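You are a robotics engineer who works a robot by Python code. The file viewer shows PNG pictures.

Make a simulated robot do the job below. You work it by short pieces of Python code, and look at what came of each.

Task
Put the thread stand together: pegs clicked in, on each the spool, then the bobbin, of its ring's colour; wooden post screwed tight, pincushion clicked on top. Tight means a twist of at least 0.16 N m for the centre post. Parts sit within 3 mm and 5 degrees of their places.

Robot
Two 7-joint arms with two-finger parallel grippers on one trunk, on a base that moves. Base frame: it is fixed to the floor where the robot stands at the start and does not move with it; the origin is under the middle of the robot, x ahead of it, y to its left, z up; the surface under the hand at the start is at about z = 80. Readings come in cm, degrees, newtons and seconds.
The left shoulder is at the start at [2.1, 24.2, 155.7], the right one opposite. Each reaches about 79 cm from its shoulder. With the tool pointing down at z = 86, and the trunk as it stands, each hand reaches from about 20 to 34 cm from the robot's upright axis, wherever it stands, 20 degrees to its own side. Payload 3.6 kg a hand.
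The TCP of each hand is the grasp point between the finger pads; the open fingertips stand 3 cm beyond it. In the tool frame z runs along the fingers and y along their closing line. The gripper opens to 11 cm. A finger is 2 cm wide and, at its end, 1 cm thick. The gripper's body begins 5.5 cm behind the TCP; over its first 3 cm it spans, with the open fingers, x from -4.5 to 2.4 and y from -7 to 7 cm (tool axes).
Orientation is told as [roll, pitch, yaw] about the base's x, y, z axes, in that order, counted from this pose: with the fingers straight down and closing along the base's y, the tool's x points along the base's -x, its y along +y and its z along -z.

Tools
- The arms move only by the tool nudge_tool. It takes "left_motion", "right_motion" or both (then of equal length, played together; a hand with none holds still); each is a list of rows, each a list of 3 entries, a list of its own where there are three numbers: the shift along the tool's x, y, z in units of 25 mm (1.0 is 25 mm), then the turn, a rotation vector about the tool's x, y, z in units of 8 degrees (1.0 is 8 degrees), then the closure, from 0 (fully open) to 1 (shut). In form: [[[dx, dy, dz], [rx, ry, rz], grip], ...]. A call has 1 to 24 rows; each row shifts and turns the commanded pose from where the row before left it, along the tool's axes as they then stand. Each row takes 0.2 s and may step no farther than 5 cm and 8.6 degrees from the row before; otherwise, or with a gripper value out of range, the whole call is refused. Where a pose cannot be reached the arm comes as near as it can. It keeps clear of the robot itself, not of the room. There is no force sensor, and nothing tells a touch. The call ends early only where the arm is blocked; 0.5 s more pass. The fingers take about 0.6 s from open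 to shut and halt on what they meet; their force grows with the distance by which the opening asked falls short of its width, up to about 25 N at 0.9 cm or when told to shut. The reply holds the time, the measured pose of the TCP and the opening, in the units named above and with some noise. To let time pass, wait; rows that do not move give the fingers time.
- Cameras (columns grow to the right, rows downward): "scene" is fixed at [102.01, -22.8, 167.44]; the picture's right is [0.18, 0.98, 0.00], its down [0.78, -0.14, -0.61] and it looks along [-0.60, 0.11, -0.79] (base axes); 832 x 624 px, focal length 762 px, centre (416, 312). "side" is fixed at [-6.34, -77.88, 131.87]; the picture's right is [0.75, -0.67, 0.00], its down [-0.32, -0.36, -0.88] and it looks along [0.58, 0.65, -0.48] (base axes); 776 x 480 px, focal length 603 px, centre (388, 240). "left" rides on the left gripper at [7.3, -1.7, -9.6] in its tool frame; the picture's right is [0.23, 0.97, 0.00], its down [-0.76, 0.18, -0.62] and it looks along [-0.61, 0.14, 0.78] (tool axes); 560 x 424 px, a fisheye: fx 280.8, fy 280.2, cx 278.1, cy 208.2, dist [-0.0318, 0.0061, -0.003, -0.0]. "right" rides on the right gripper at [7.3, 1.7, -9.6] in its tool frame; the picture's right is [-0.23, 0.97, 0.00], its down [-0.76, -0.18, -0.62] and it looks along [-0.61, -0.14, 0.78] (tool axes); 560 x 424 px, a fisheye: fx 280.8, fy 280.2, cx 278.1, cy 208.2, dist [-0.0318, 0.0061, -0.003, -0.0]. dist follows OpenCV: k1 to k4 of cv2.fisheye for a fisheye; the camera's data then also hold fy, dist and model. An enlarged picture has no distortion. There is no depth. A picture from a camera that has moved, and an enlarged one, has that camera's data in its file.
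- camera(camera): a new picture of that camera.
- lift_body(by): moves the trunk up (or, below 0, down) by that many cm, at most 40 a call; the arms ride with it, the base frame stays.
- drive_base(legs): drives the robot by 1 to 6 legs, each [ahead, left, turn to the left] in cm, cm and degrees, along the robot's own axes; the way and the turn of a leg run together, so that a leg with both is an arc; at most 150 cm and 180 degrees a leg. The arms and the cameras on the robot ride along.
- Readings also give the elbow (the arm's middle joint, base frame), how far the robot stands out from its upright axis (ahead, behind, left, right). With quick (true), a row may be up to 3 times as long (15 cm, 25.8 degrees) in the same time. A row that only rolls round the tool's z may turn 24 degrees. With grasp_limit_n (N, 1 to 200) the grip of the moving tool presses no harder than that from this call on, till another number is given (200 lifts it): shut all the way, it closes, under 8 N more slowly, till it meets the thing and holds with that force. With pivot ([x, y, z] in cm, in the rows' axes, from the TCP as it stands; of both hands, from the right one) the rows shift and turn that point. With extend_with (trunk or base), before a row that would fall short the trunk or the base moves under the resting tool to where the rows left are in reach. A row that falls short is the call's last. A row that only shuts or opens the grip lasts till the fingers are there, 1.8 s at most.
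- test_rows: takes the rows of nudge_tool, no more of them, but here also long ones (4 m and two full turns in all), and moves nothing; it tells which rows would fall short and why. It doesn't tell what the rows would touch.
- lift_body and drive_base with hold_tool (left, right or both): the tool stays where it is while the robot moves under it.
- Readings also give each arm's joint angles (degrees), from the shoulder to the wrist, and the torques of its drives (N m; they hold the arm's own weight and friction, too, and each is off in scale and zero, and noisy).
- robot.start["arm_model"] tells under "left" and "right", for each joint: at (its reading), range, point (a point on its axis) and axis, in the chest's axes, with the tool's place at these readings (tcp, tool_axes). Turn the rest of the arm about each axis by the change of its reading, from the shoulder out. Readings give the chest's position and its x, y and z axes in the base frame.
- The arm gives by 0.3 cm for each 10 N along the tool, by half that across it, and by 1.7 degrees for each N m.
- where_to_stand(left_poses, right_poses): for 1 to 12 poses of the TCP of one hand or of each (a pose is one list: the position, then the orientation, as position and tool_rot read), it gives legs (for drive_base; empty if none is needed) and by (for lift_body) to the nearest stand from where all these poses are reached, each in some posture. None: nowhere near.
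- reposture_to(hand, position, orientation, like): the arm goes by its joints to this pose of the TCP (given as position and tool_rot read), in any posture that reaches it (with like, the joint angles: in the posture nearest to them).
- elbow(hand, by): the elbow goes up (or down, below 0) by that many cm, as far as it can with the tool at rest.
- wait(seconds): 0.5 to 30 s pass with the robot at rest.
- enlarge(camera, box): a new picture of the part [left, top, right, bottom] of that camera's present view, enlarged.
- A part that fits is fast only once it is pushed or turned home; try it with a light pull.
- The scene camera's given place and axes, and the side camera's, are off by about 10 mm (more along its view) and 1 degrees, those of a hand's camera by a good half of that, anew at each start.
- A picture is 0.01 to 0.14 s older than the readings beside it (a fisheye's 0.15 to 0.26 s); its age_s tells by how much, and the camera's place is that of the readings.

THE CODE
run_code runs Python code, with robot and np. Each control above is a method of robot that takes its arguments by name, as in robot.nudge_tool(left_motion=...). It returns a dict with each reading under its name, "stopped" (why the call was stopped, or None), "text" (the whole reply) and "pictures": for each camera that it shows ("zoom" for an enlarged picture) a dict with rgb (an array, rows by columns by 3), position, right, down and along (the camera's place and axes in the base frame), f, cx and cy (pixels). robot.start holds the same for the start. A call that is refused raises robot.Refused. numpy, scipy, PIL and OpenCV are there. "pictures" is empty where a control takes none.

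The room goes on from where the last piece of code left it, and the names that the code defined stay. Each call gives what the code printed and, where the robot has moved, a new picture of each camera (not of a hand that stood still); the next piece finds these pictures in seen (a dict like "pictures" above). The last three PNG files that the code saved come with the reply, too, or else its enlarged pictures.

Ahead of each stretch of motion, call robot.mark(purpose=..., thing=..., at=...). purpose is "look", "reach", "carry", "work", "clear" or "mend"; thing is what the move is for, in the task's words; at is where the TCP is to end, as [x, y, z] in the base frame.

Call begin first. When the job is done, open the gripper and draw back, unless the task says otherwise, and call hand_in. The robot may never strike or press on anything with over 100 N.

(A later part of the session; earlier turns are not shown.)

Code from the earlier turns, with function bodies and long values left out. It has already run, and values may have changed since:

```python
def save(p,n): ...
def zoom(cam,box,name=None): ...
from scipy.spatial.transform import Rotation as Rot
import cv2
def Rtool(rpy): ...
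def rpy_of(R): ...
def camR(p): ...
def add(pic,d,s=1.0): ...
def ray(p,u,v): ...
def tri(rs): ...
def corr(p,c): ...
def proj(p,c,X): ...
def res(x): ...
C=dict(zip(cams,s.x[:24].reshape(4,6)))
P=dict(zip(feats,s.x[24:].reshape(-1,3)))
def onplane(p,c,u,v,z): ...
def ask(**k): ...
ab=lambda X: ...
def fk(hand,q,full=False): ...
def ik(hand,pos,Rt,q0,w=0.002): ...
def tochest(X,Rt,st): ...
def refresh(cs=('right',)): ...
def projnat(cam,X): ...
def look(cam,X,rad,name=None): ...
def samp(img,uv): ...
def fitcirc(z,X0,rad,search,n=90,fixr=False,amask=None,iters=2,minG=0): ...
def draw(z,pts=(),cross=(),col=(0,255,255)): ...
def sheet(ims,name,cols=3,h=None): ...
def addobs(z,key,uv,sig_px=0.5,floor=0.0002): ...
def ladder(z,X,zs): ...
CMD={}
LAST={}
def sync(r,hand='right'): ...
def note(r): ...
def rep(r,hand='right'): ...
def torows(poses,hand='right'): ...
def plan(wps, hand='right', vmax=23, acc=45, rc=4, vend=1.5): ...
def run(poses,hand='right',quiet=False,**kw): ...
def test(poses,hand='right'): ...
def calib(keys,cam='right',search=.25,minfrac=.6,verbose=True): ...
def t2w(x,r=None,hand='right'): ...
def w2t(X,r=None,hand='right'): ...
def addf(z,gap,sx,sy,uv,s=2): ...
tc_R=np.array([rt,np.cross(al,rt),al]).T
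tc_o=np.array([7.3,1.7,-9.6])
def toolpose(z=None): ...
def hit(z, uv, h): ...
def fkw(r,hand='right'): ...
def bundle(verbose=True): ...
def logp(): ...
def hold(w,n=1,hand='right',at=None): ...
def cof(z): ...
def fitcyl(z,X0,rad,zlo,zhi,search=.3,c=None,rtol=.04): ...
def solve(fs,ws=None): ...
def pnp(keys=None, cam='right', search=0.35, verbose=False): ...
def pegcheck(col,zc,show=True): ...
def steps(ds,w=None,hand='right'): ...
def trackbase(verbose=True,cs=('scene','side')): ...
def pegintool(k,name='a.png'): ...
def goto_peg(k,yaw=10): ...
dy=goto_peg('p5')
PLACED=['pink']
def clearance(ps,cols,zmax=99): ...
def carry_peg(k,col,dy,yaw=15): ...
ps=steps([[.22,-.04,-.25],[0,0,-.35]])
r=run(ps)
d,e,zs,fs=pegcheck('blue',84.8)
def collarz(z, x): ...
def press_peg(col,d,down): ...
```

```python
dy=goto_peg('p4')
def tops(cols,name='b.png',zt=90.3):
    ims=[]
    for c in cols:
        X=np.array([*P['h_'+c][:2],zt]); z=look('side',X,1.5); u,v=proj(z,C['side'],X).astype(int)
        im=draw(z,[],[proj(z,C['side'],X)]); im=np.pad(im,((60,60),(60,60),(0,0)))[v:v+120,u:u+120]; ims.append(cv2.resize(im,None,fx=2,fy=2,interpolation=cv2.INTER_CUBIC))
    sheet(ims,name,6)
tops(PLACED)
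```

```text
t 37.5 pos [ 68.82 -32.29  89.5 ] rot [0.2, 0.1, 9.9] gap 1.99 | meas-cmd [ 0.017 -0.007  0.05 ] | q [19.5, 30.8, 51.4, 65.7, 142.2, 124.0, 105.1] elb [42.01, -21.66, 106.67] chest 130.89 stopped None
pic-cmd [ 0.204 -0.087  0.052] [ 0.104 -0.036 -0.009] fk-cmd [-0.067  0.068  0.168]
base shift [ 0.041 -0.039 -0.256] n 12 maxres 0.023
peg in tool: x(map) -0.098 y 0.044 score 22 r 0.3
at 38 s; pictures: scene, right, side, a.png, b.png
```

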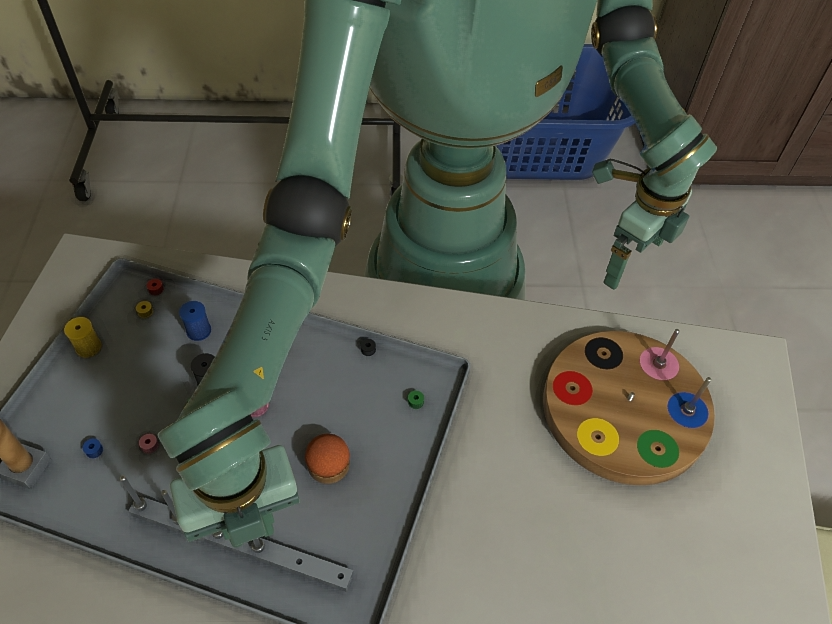

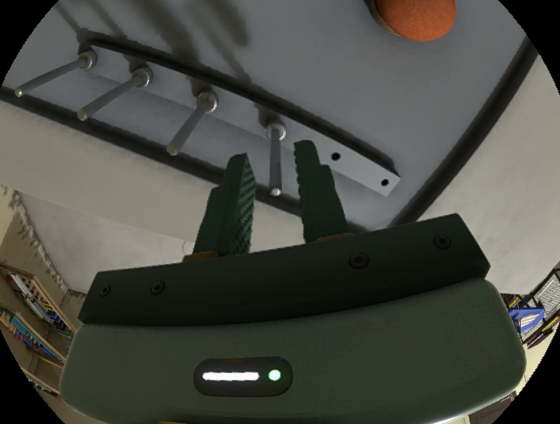

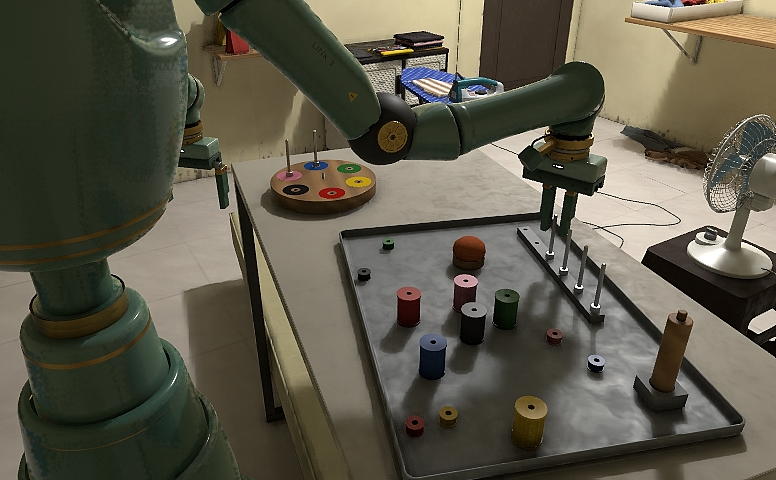

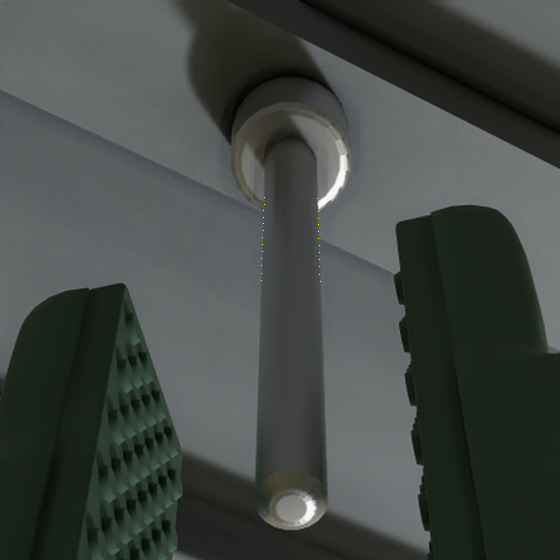

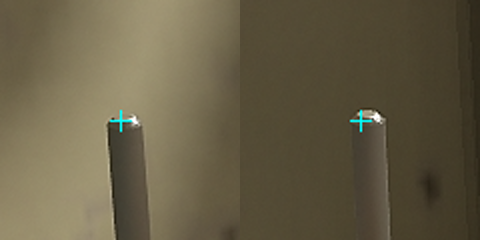

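```python
def crop(z,X,h=70,k=3,cross=None):
    u,v=proj(z,cof(z),X).astype(int); im=np.pad(z['rgb'],((h,h),(h,h),(0,0)))[v:v+2*h,u:u+2*h]; im=cv2.resize(im,None,fx=k,fy=k,interpolation=cv2.INTER_CUBIC)
    cr=[(proj(z,cof(z),Y)-[u-h,v-h])*k for Y in (cross if cross is not None else [X])]
    return draw(im,[],cr)
def pegstate(cols,name='b.png'):
    ims=[]
    for c in cols:
        H=P['h_'+c]; zs=[look('side',H+[0,0,4],1),look('scene',H+[0,0,4],1)]
        lo=solve([fitcyl(z,H,.3,83.9,85.2,search=.3,rtol=.01) for z in zs])[0]; hi=solve([fitcyl(z,H,.3,88.6,89.8,search=.4,rtol=.01) for z in zs])[0]
        top=np.array([*(hi+(hi-lo)*(1.1/4.65)),90.3]); TOP[c]=top; print(c,'low',lo-H[:2],'top',top[:2]-H[:2],'lean deg',np.degrees(np.linalg.norm(hi-lo)/4.65).round(2))
        ims+=[crop(zs[0],top,30,4),crop(zs[0],H+[0,0,.8],30,4),crop(zs[1],top,40,3),crop(zs[1],H+[0,0,.8],40,3)]
    sheet(ims,name,4)
TOP={}
pegstate(PLACED)
```

```text
pink low [0.023 0.019] top [0.086 0.027] lean deg 0.63
blue low [0.056 0.02 ] top [0.176 0.032] lean deg 1.2
at 38 s; pictures: b.png
```

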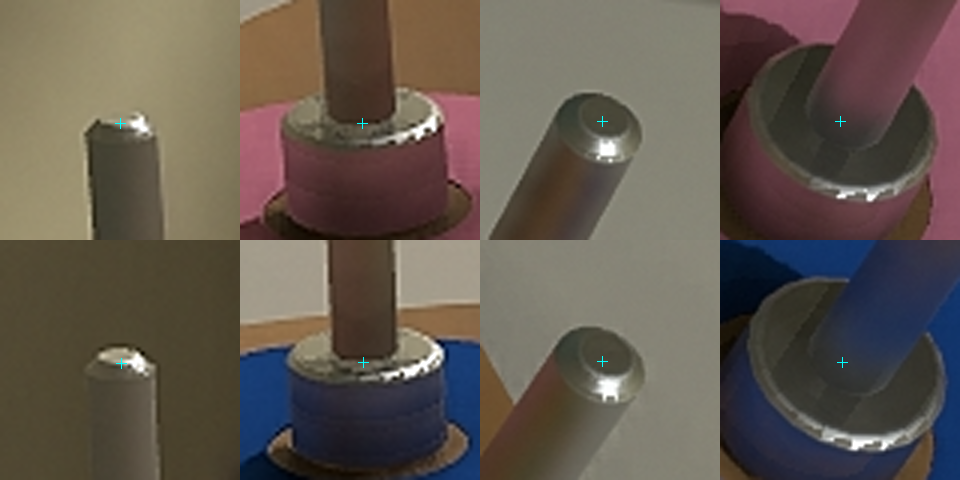

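```python
for k in ['p1','p2']:
    H=P[k]*[1,1,0]; zs=[look('side',H+[0,0,86],1),look('scene',H+[0,0,86],1)]
    lo=solve([fitcyl(z,H,.3,82.9,84.2,search=.3,rtol=.01) for z in zs])[0]; hi=solve([fitcyl(z,H,.3,87.6,88.8,search=.4,rtol=.01) for z in zs])[0]; print(k,lo-H[:2],hi-H[:2])
def carry_peg(k,col,dy,yaw=15):
    n=np.linalg.norm(dy); dd=dy*.85
    robot.mark(purpose='reach',thing='peg',at=list(CMD['right'][0]+dd))
    ps=steps([dd],w=1.4); r=run(ps+hold(0,1,at=ps[-1])); assert .4<r['right_finger_gap']<.65
    p0=CMD['right'][0].copy(); H=P['h_'+col]; tgt=np.array([H[0]+.02,H[1],92.55])
    ps=plan([([p0[0],p0[1],95.2],),([tgt[0],tgt[1],95.2],yaw),(tgt,yaw)],rc=[3,2.0]); t=robot.test_rows(right_motion=torows(ps[:24]))
    assert 'every row is in reach' in t['text'],t['text']
    cl=clearance(ps,PLACED); print('clearance',cl); assert cl>2.2
    robot.mark(purpose='carry',thing='peg',at=list(tgt))
    r=run(ps); logp(); return pegcheck(col,85.3)
d,e,zs,fs=carry_peg('p4','black',dy,15)
```

```text
p1 [-0.189 -0.142] [-0.089 -0.082]
p2 [-0.07  -0.066] [-0.075 -0.057]
t 39.3 pos [ 68.68 -32.2   89.53] rot [0.1, 0.0, 9.9] gap 0.5 | meas-cmd [-0.117  0.046  0.08 ] | q [19.4, 30.6, 51.2, 66.1, 142.0, 124.2, 105.1] elb [42.03, -21.41, 106.37] chest 130.89 stopped None
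clearance 7.3919781202773605
t 42.9 pos [51.41 15.28 92.25] rot [-0.2, 0.2, 15.0] gap 0.5 | meas-cmd [-0.112 -0.087 -0.3  ] | q [20.2, 5.2, -17.4, 100.9, 125.1, 154.4, 154.3] elb [35.23, -6.95, 101.76] chest 130.86 stopped None
pic-cmd [-0.037 -0.105 -0.275] [-0.104  0.067 -0.043] fk-cmd [-0.159 -0.016 -0.191]
pnp ['h_pink', 'h_blue', 'h_black', 'h_red', 'h_yellow'] [ 0.019 -0.139  0.215  0.019  0.012  0.076] 2.2
shaft-hole [ 0.151 -0.24 ] res [-0.103  0.065 -0.087] score [26, 0, 11]
at 43 s; pictures: scene, right, side, a.png
```

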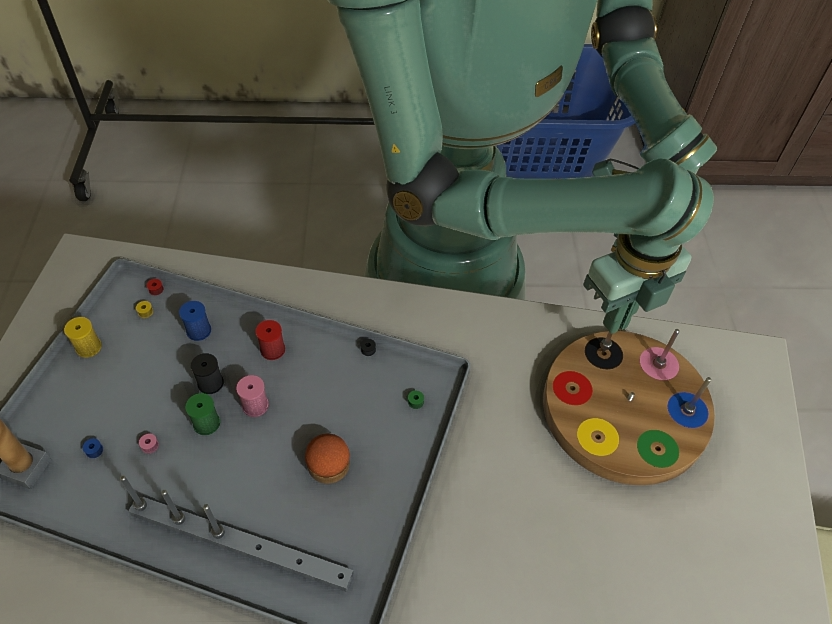

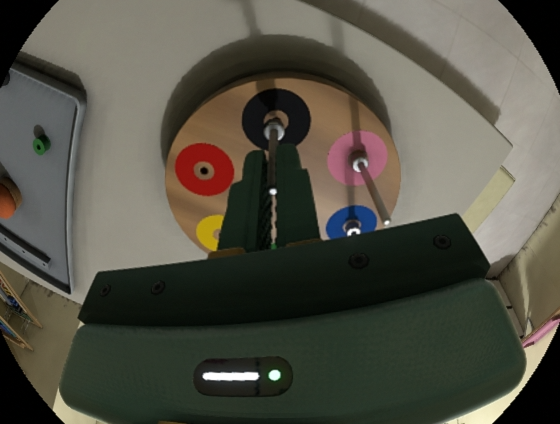

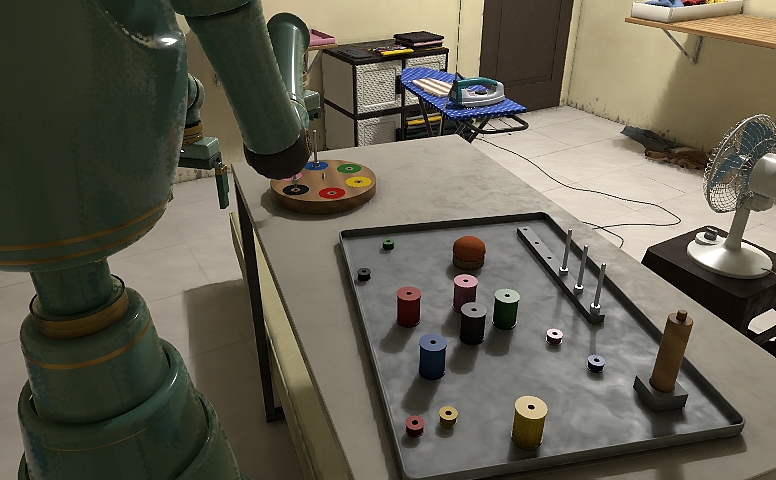

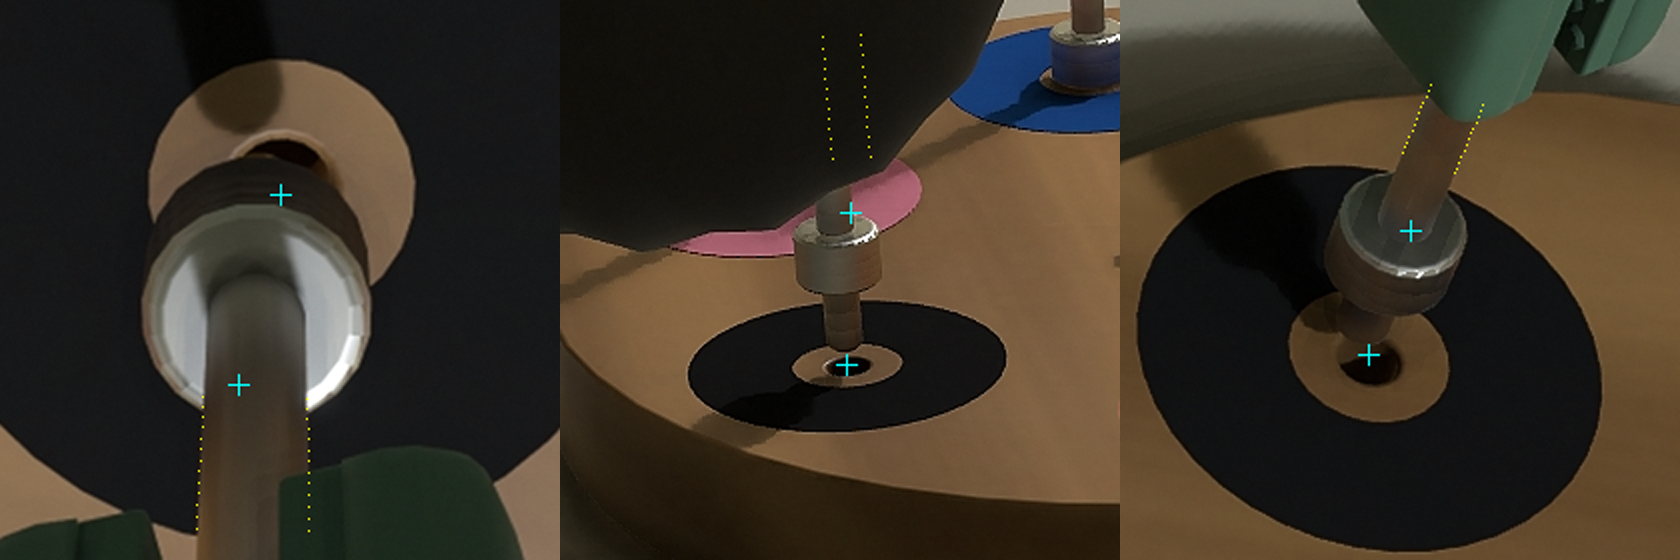

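```python
def pegcheck(col,zc=None,show=True):
    H=P['h_'+col]; refresh(['right','side','scene']); pnp()
    zr=look('right',H+[0,0,1.5],2.0); zd=look('side',H+[0,0,2],3); zsc=look('scene',H+[0,0,2],3)
    o,Rc=corr(zr,cof(zr)); Rt=Rc@Rot.from_rotvec(np.radians(C['right'][3:])).as_matrix().T@tc_R.T; ptool=o-Rt@(tc_o+tc_R@C['right'][:3])
    zc=ptool[2]-7.12; print('tool by rings',ptool,'collar top',round(zc,2))
    fs=[fitcyl(zr,H,.3,zc+.6,zc+1.8,search=.4,rtol=.015),fitcyl(zd,H,.3,zc-1.6,zc-1.15,search=.4,rtol=.015),fitcyl(zsc,H,.3,zc+.9,zc+2.0,search=.4,rtol=.015),fitcyl(zd,H,.3,zc+.5,zc+2.5,search=.4,rtol=.015)]
    ws=[1,1,.7,.5]; ws=[w if f['score']>5 else 0 for w,f in zip(ws,fs)]
    x,e=solve(fs,ws); print('tip-hole',x-H[:2],'res',e,'score',[round(f['score']) for f in fs])
    ims=[]
    for z,pts in ((zr,fs[0]['pts']),(zd,fs[1]['pts']+fs[3]['pts']),(zsc,fs[2]['pts'])):
        z2=dict(z); z2['rgb']=draw(z,pts); ims.append(crop(z2,H+[0,0,1.5],140,2,[[*x,zc],[*x,zc-1.8],H]))
    sheet(ims,'a.png',3)
    return x-H[:2],zc
d,zc=pegcheck('black')
```

```text
tool by rings [51.506 15.285 92.016] collar top 84.9
tip-hole [-0.114 -0.146] res [ 0.    -0.     0.001  0.005] score [47, 16, 17, 1]
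at 43 s; pictures: a.png
```

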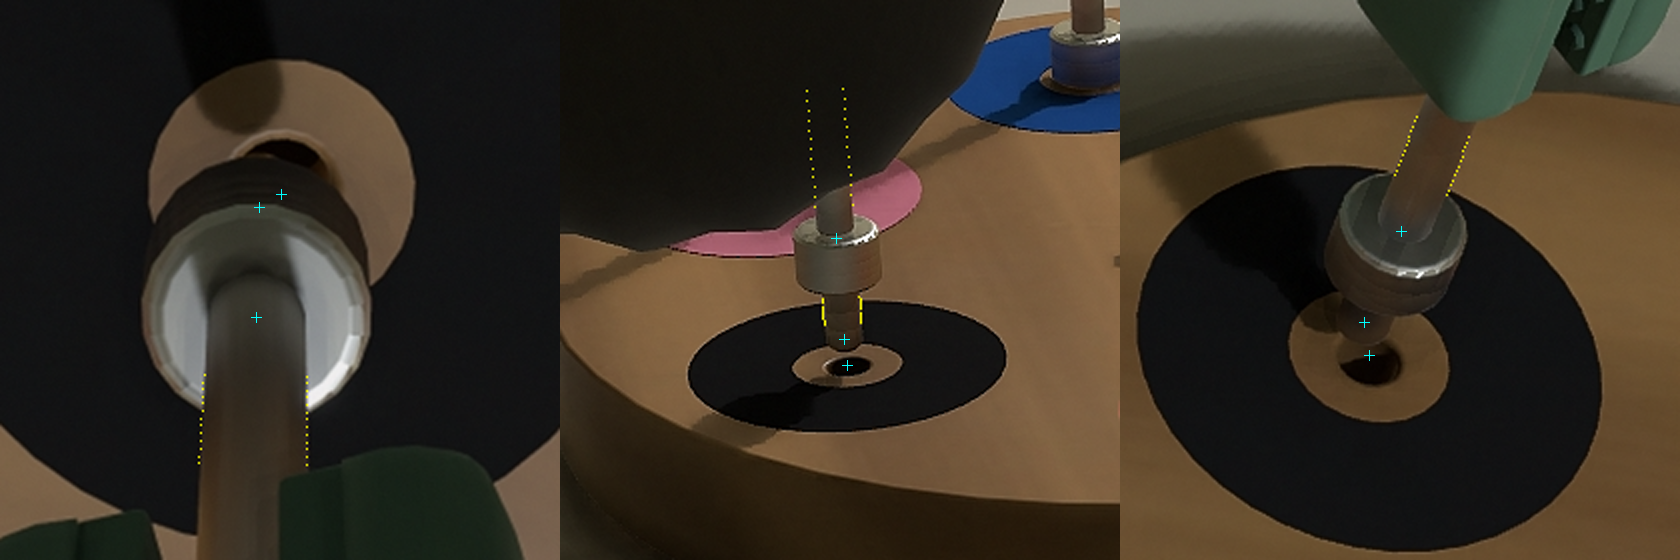

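```python
def press_peg(col,d,down):
    rest=down-.3
    ps=steps([[-d[0],-d[1],-.3],[0,0,-rest/2],[0,0,-rest/2],[0,0,-.3],[0,0,-.25],[0,0,-.15]])
    robot.mark(purpose='work',thing='peg',at=list(ps[-1][0]))
    r=run(ps); print('torques',r['right_joint torques']); H=P['h_'+col]; ims=[]
    def snap():
        refresh(['side','scene'])
        return [crop(look(c,H+[0,0,1],3),H+[0,0,2],100,2,[H+[0,0,.8]]) for c in('side','scene')]
    a=snap()
    robot.mark(purpose='work',thing='peg',at=list(ps[-1][0]+[0,0,1.25]))
    run(steps([[0,0,.55]]),quiet=True)
    r=run(steps([[0,0,.35],[0,0,.35]]),grasp_limit_n=1.5); b=snap()
    sheet([a[0],b[0],a[1],b[1]],'b.png',4); PLACED.append(col)
def seat_peg(col,d,zc):
    for it in range(2):
        if np.linalg.norm(d)<.075: break
        dz=-min(.5,max(zc-1.8-82.6-.22,0.0))
        ps=steps([[-d[0],-d[1],dz]]); robot.mark(purpose='carry',thing='peg',at=list(ps[-1][0])); run(ps); d,zc=pegcheck(col)
    if np.linalg.norm(d)<.1: press_peg(col,d*.7,zc-83.4)
    else: print('not aligned')
seat_peg('black',d,zc)
```

```text
t 43.5 pos [51.54 15.58 91.95] rot [-0.2, 0.2, 14.9] gap 0.5 | meas-cmd [-0.096  0.066 -0.324] | q [20.1, 4.3, -16.9, 100.0, 125.1, 153.2, 154.5] elb [35.08, -6.1, 101.43] chest 130.86 stopped None
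tool by rings [51.591 15.539 91.745] collar top 84.63
tip-hole [-0.055  0.114] res [ 0.005 -0.003  0.009 -0.008] score [56, 10, 17, 4]
t 43.8 pos [51.58 15.43 91.99] rot [-0.2, 0.2, 14.9] gap 0.5 | meas-cmd [-0.112  0.03  -0.279] | q [20.2, 4.5, -16.8, 100.1, 125.2, 153.4, 154.3] elb [35.12, -6.44, 101.47] chest 130.86 stopped None
tool by rings [51.615 15.533 91.731] collar top 84.61
tip-hole [0.015 0.082] res [-0.025  0.015 -0.044  0.01 ] score [61, 9, 19, 4]
t 45.2 pos [51.61 15.35 90.69] rot [0.1, 0.2, 14.9] gap 0.5 | meas-cmd [-0.071  0.007  0.332] | q [18.6, 1.5, -13.7, 98.2, 125.7, 147.6, 155.1] elb [33.69, -5.38, 101.09] chest 130.75 stopped None
torques [8.57, 0.16, 1.37, 1.84, -0.45, -0.54, -0.03]
t 46.5 pos [51.48 15.34 91.29] rot [-0.2, -0.1, 14.9] gap 0.59 | meas-cmd [-0.201 -0.003 -0.318] | q [19.1, 2.7, -15.1, 99.6, 124.4, 150.8, 154.1] elb [34.04, -6.13, 101.35] chest 130.82 stopped None
at 47 s; pictures: scene, right, side, a.png, b.png
```

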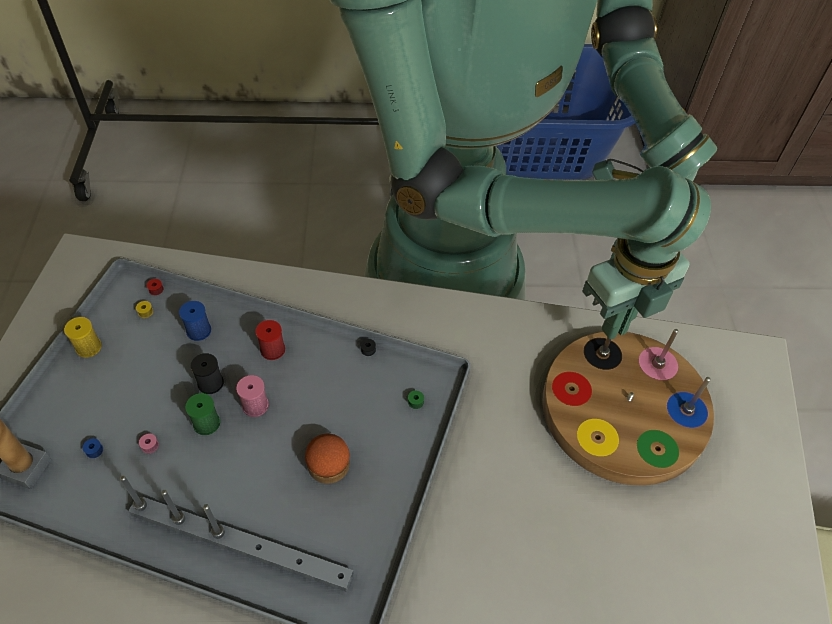

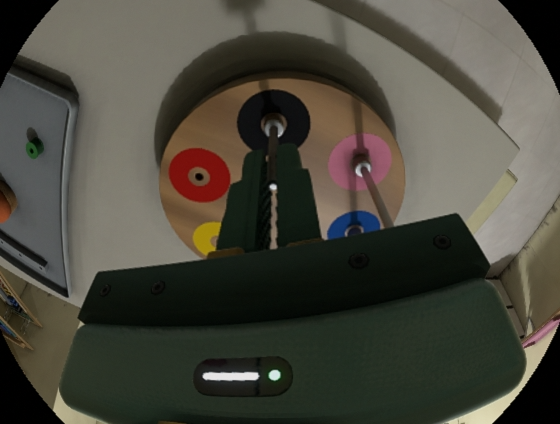

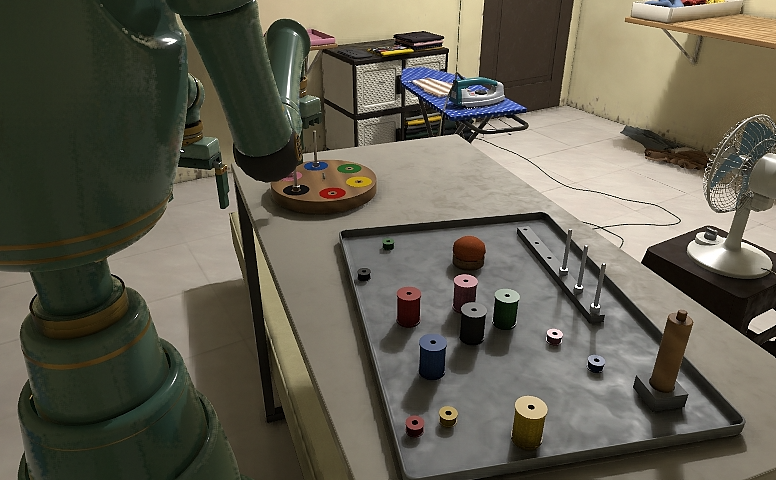

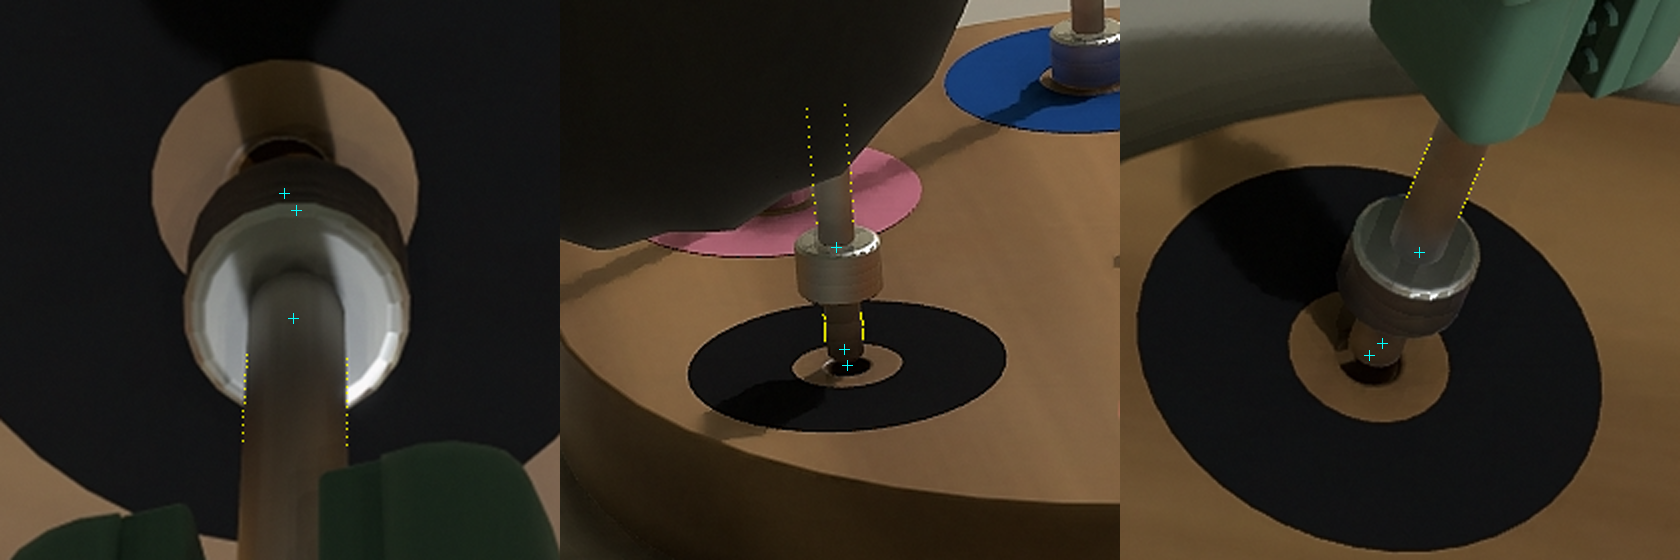

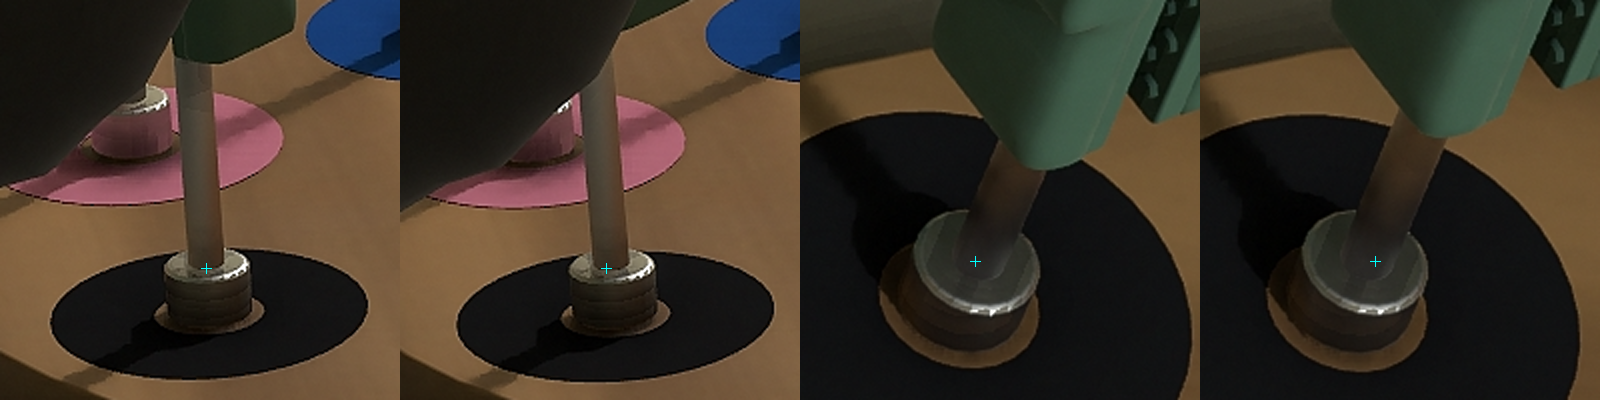

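```python
def carry_peg(k,col,dy,yaw=15):
    n=np.linalg.norm(dy); assert n<.45; dd=dy*.85
    robot.mark(purpose='reach',thing='peg',at=list(CMD['right'][0]+dd))
    ps=steps([dd],w=1.4); r=run(ps+hold(0,1,at=ps[-1])); assert .4<r['right_finger_gap']<.65
    p0=CMD['right'][0].copy(); H=P['h_'+col]; tgt=np.array([H[0]+.1,H[1],92.8])
    ps=plan([([p0[0],p0[1],95.4],),([tgt[0],tgt[1],95.4],yaw),(tgt,yaw)],rc=[3,2.0]); t=robot.test_rows(right_motion=torows(ps[:24]))
    assert 'every row is in reach' in t['text'],t['text']
    cl=clearance(ps,PLACED); print('clearance',cl); assert cl>2.2
    robot.mark(purpose='carry',thing='peg',at=list(tgt))
    r=run(ps); logp(); return pegcheck(col)
dy=goto_peg('p3'); pegstate(['black'],'c.png')
d,zc=carry_peg('p3','green',dy,15)
```

```text
t 50.9 pos [ 66.29 -36.89  89.52] rot [-0.1, -0.3, 10.0] gap 2.09 | meas-cmd [-0.018 -0.296  0.07 ] | q [16.1, 31.5, 59.2, 66.7, 140.9, 124.4, 98.3] elb [40.94, -22.83, 106.14] chest 130.77 stopped None
pic-cmd [ 0.14  -0.228 -0.044] [-0.107 -0.255 -0.195] fk-cmd [-0.084 -0.228  0.061]
base shift [ 0.052 -0.122  0.252] n 12 maxres 0.022
peg in tool: x(map) -0.099 y 0.244 score 20 r 0.3
black low [0.011 0.017] top [0.024 0.062] lean deg 0.46
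t 52.4 pos [ 66.1  -36.52  89.51] rot [-0.2, -0.2, 10.0] gap 0.55 | meas-cmd [-0.172 -0.13   0.06 ] | q [16.1, 31.1, 58.9, 67.5, 140.6, 124.9, 98.3] elb [40.69, -22.68, 106.25] chest 130.77 stopped None
clearance 7.464988874428929
t 56.6 pos [66.32 16.94 92.57] rot [-0.2, -0.2, 14.9] gap 0.55 | meas-cmd [-0.006 -0.14  -0.23 ] | q [43.0, -7.4, 13.1, 64.2, 120.5, 126.9, 146.2] elb [40.59, 3.71, 108.71] chest 130.8 stopped None
pic-cmd [ 0.112 -0.14  -0.276] [-0.175 -0.304 -0.093] fk-cmd [ 0.009 -0.173 -0.106]
tool by rings [66.436 17.038 92.433] collar top 85.31
tip-hole [ 0.24  -0.092] res [-0.024  0.019 -0.04  -0.001] score [87, 29, 13, 27]
at 57 s; pictures: scene, right, side, c.png, a.png
```

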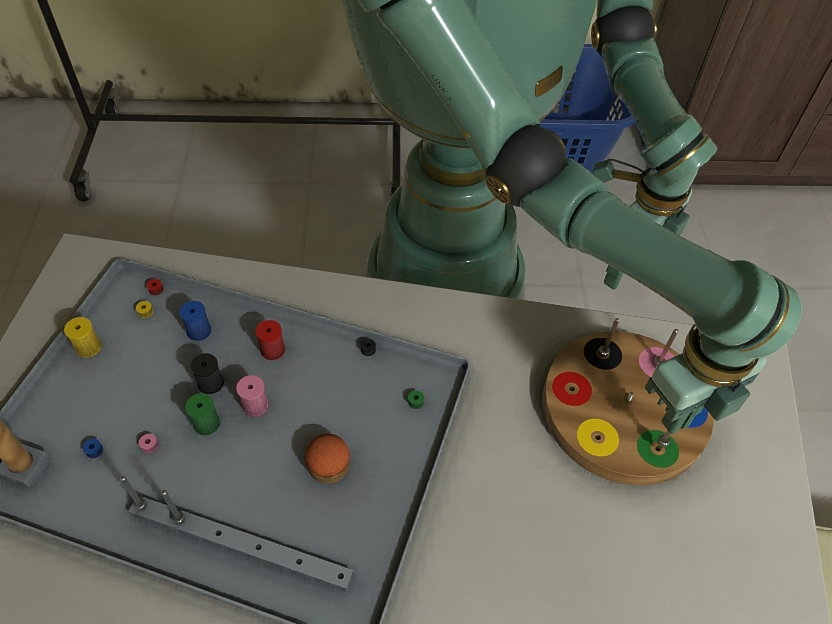

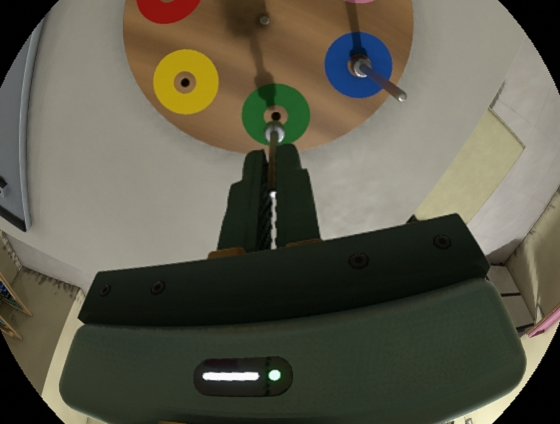

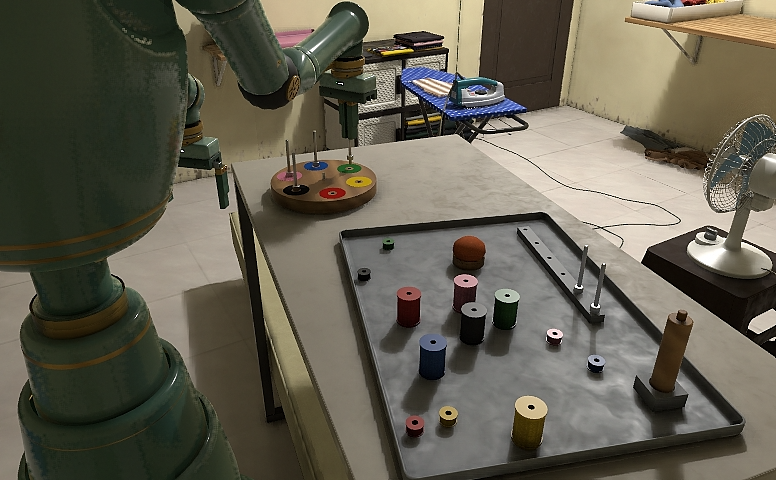

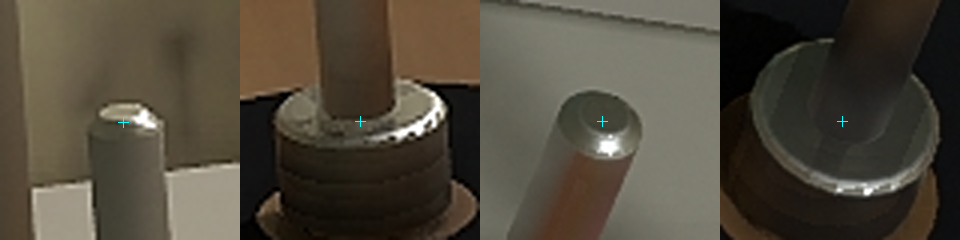

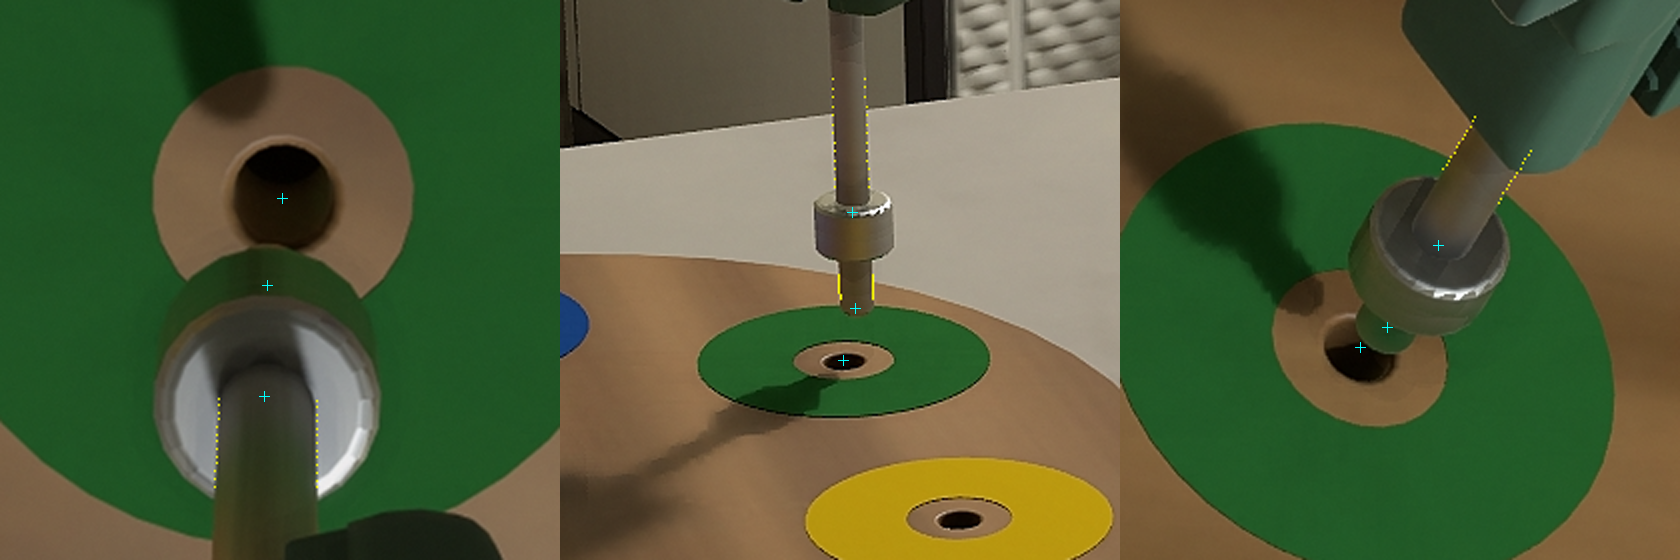

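```python
seat_peg('green',d,zc)
```

```text
t 57.2 pos [66.25 17.21 92.06] rot [-0.2, -0.2, 14.9] gap 0.55 | meas-cmd [ 0.163  0.038 -0.24 ] | q [42.8, -7.8, 13.5, 63.6, 120.8, 125.6, 146.9] elb [40.51, 3.68, 108.46] chest 130.8 stopped None
tool by rings [66.371 17.044 92.152] collar top 85.03
tip-hole [ 0.064 -0.044] res [ 0.025 -0.013  0.041 -0.028] score [102, 20, 16, 32]
t 57.7 pos [66.13 17.08 91.83] rot [-0.2, -0.1, 14.9] gap 0.55 | meas-cmd [ 0.107 -0.136 -0.058] | q [42.7, -8.0, 13.8, 63.2, 121.2, 124.6, 147.6] elb [40.27, 3.75, 108.57] chest 130.8 stopped None
tool by rings [66.304 17.118 91.893] collar top 84.77
tip-hole [0.021 0.022] res [ 0.012 -0.003  0.02  -0.023] score [87, 9, 15, 38]
t 59.2 pos [66.09 17.08 90.41] rot [-0.3, -0.3, 14.9] gap 0.55 | meas-cmd [ 0.082 -0.121  0.596] | q [43.0, -8.5, 15.6, 60.3, 122.6, 119.8, 149.9] elb [40.29, 3.92, 108.47] chest 130.89 stopped None
torques [9.85, 0.06, 0.17, 1.54, 0.2, -0.33, -0.09]
t 60.3 pos [66.   17.26 90.68] rot [-0.1, -0.1, 15.0] gap 0.59 | meas-cmd [-0.008  0.059 -0.384] | q [42.3, -7.7, 13.5, 61.6, 123.4, 121.9, 149.7] elb [40.72, 3.59, 108.48] chest 130.84 stopped None
at 60 s; pictures: scene, right, side, a.png, b.png
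```

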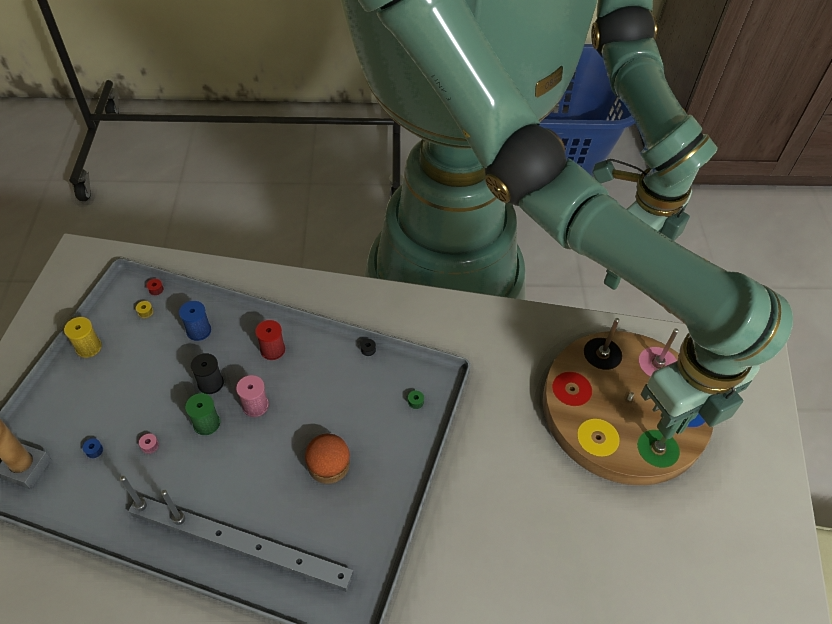

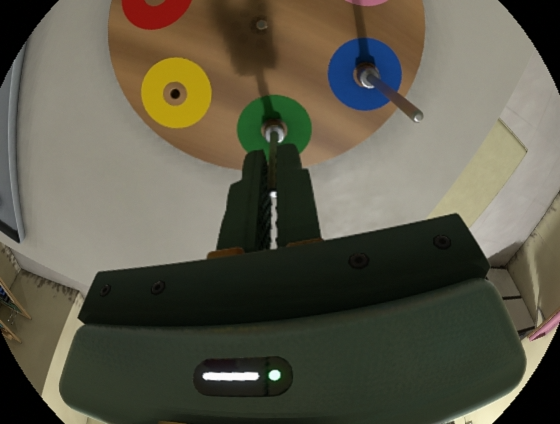

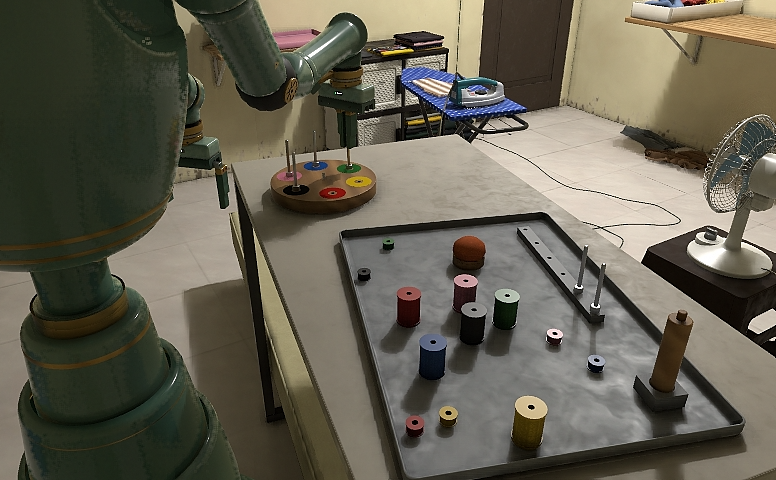

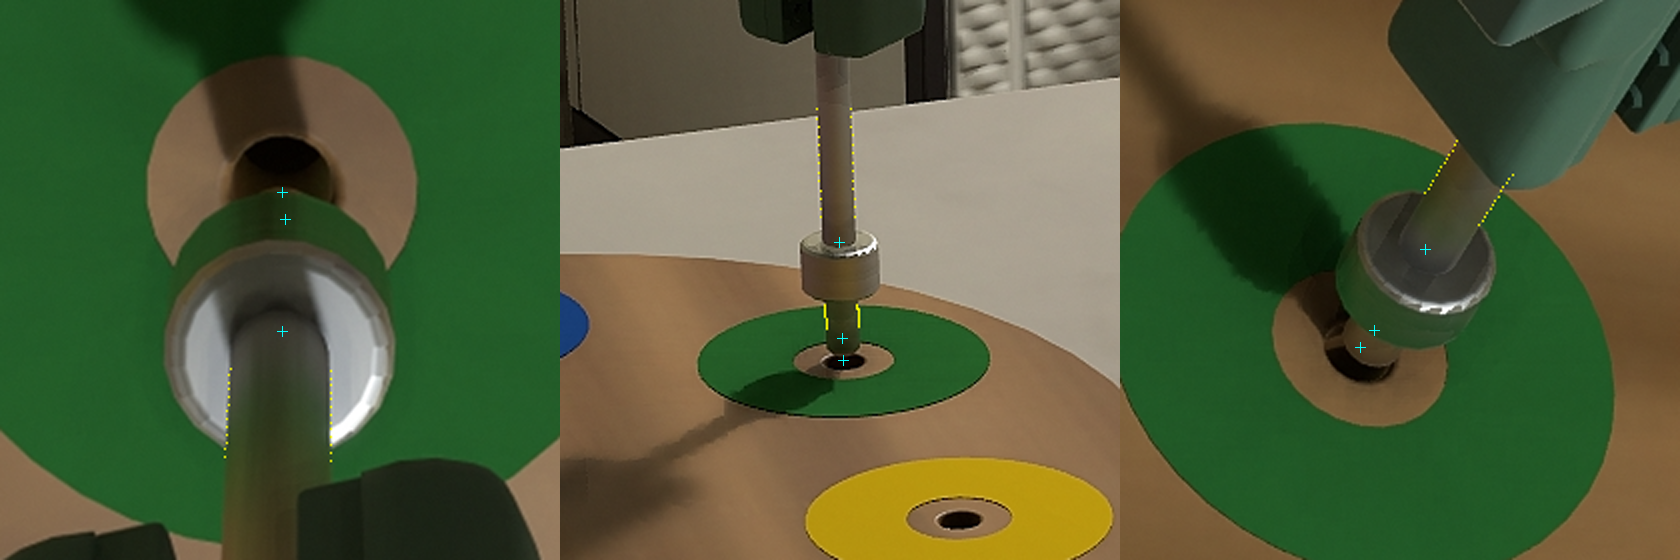

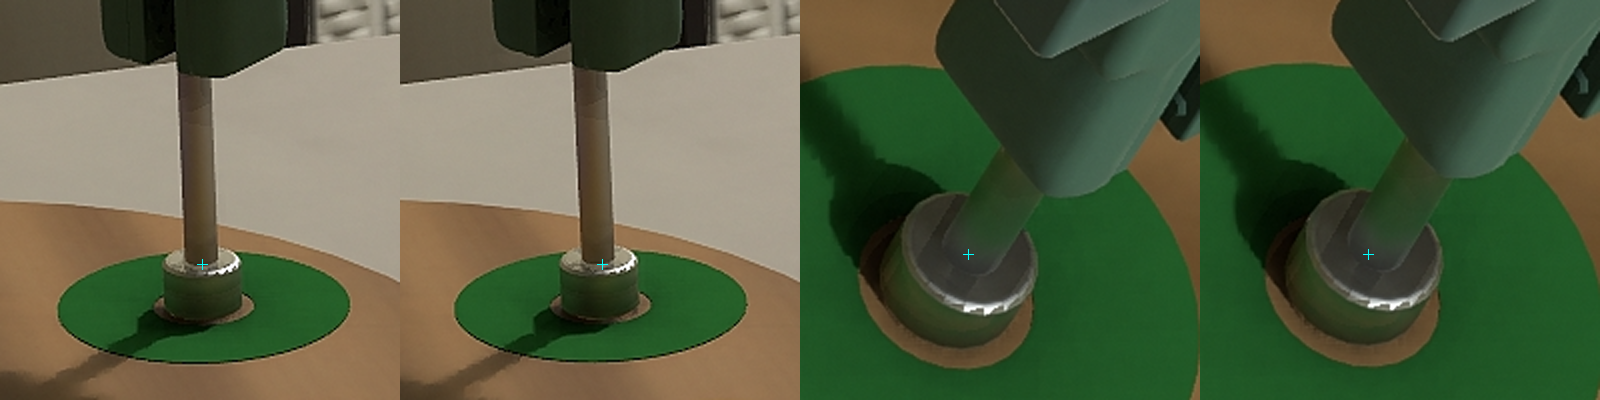

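```python
dy=goto_peg('p2'); pegstate(['green'],'c.png')
d,zc=carry_peg('p2','red',dy,15)
```

```text
t 65.3 pos [ 63.73 -41.04  89.3 ] rot [-0.2, -0.1, 10.1] gap 2.07 | meas-cmd [-0.089 -0.112 -0.15 ] | q [13.1, 33.0, 65.8, 65.4, 141.2, 123.2, 92.9] elb [39.85, -24.53, 106.61] chest 130.83 stopped None
pic-cmd [ 0.02  -0.09  -0.052] [-0.182 -0.179 -0.051] fk-cmd [-0.044 -0.072 -0.053]
base shift [ 0.048 -0.082  0.5  ] n 12 maxres 0.022
peg in tool: x(map) -0.098 y 0.091 score 23 r 0.295
green low [-0.029 -0.005] top [-0.159  0.069] lean deg 1.49
t 66.4 pos [ 63.59 -40.89  89.31] rot [-0.2, 0.0, 10.1] gap 0.51 | meas-cmd [-0.215 -0.039 -0.14 ] | q [13.0, 32.8, 65.7, 65.8, 141.0, 123.5, 92.8] elb [39.94, -24.57, 106.54] chest 130.83 stopped None
clearance 7.4688795502212475
t 69.9 pos [55.95  9.28 92.63] rot [-0.2, 0.0, 15.0] gap 0.5 | meas-cmd [-0.175 -0.066 -0.17 ] | q [18.9, 11.1, -8.8, 102.3, 127.5, 155.8, 145.0] elb [37.07, -9.88, 101.78] chest 130.63 stopped None
pic-cmd [-0.061 -0.185 -0.219] [-0.233  0.048 -0.124] fk-cmd [-0.178 -0.095 -0.267]
tool by rings [56.052  9.201 92.759] collar top 85.64
tip-hole [ 0.014 -0.187] res [ 0.003 -0.     0.004 -0.005] score [70, 13, 8, 17]
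at 70 s; pictures: scene, right, side, c.png, a.png
```

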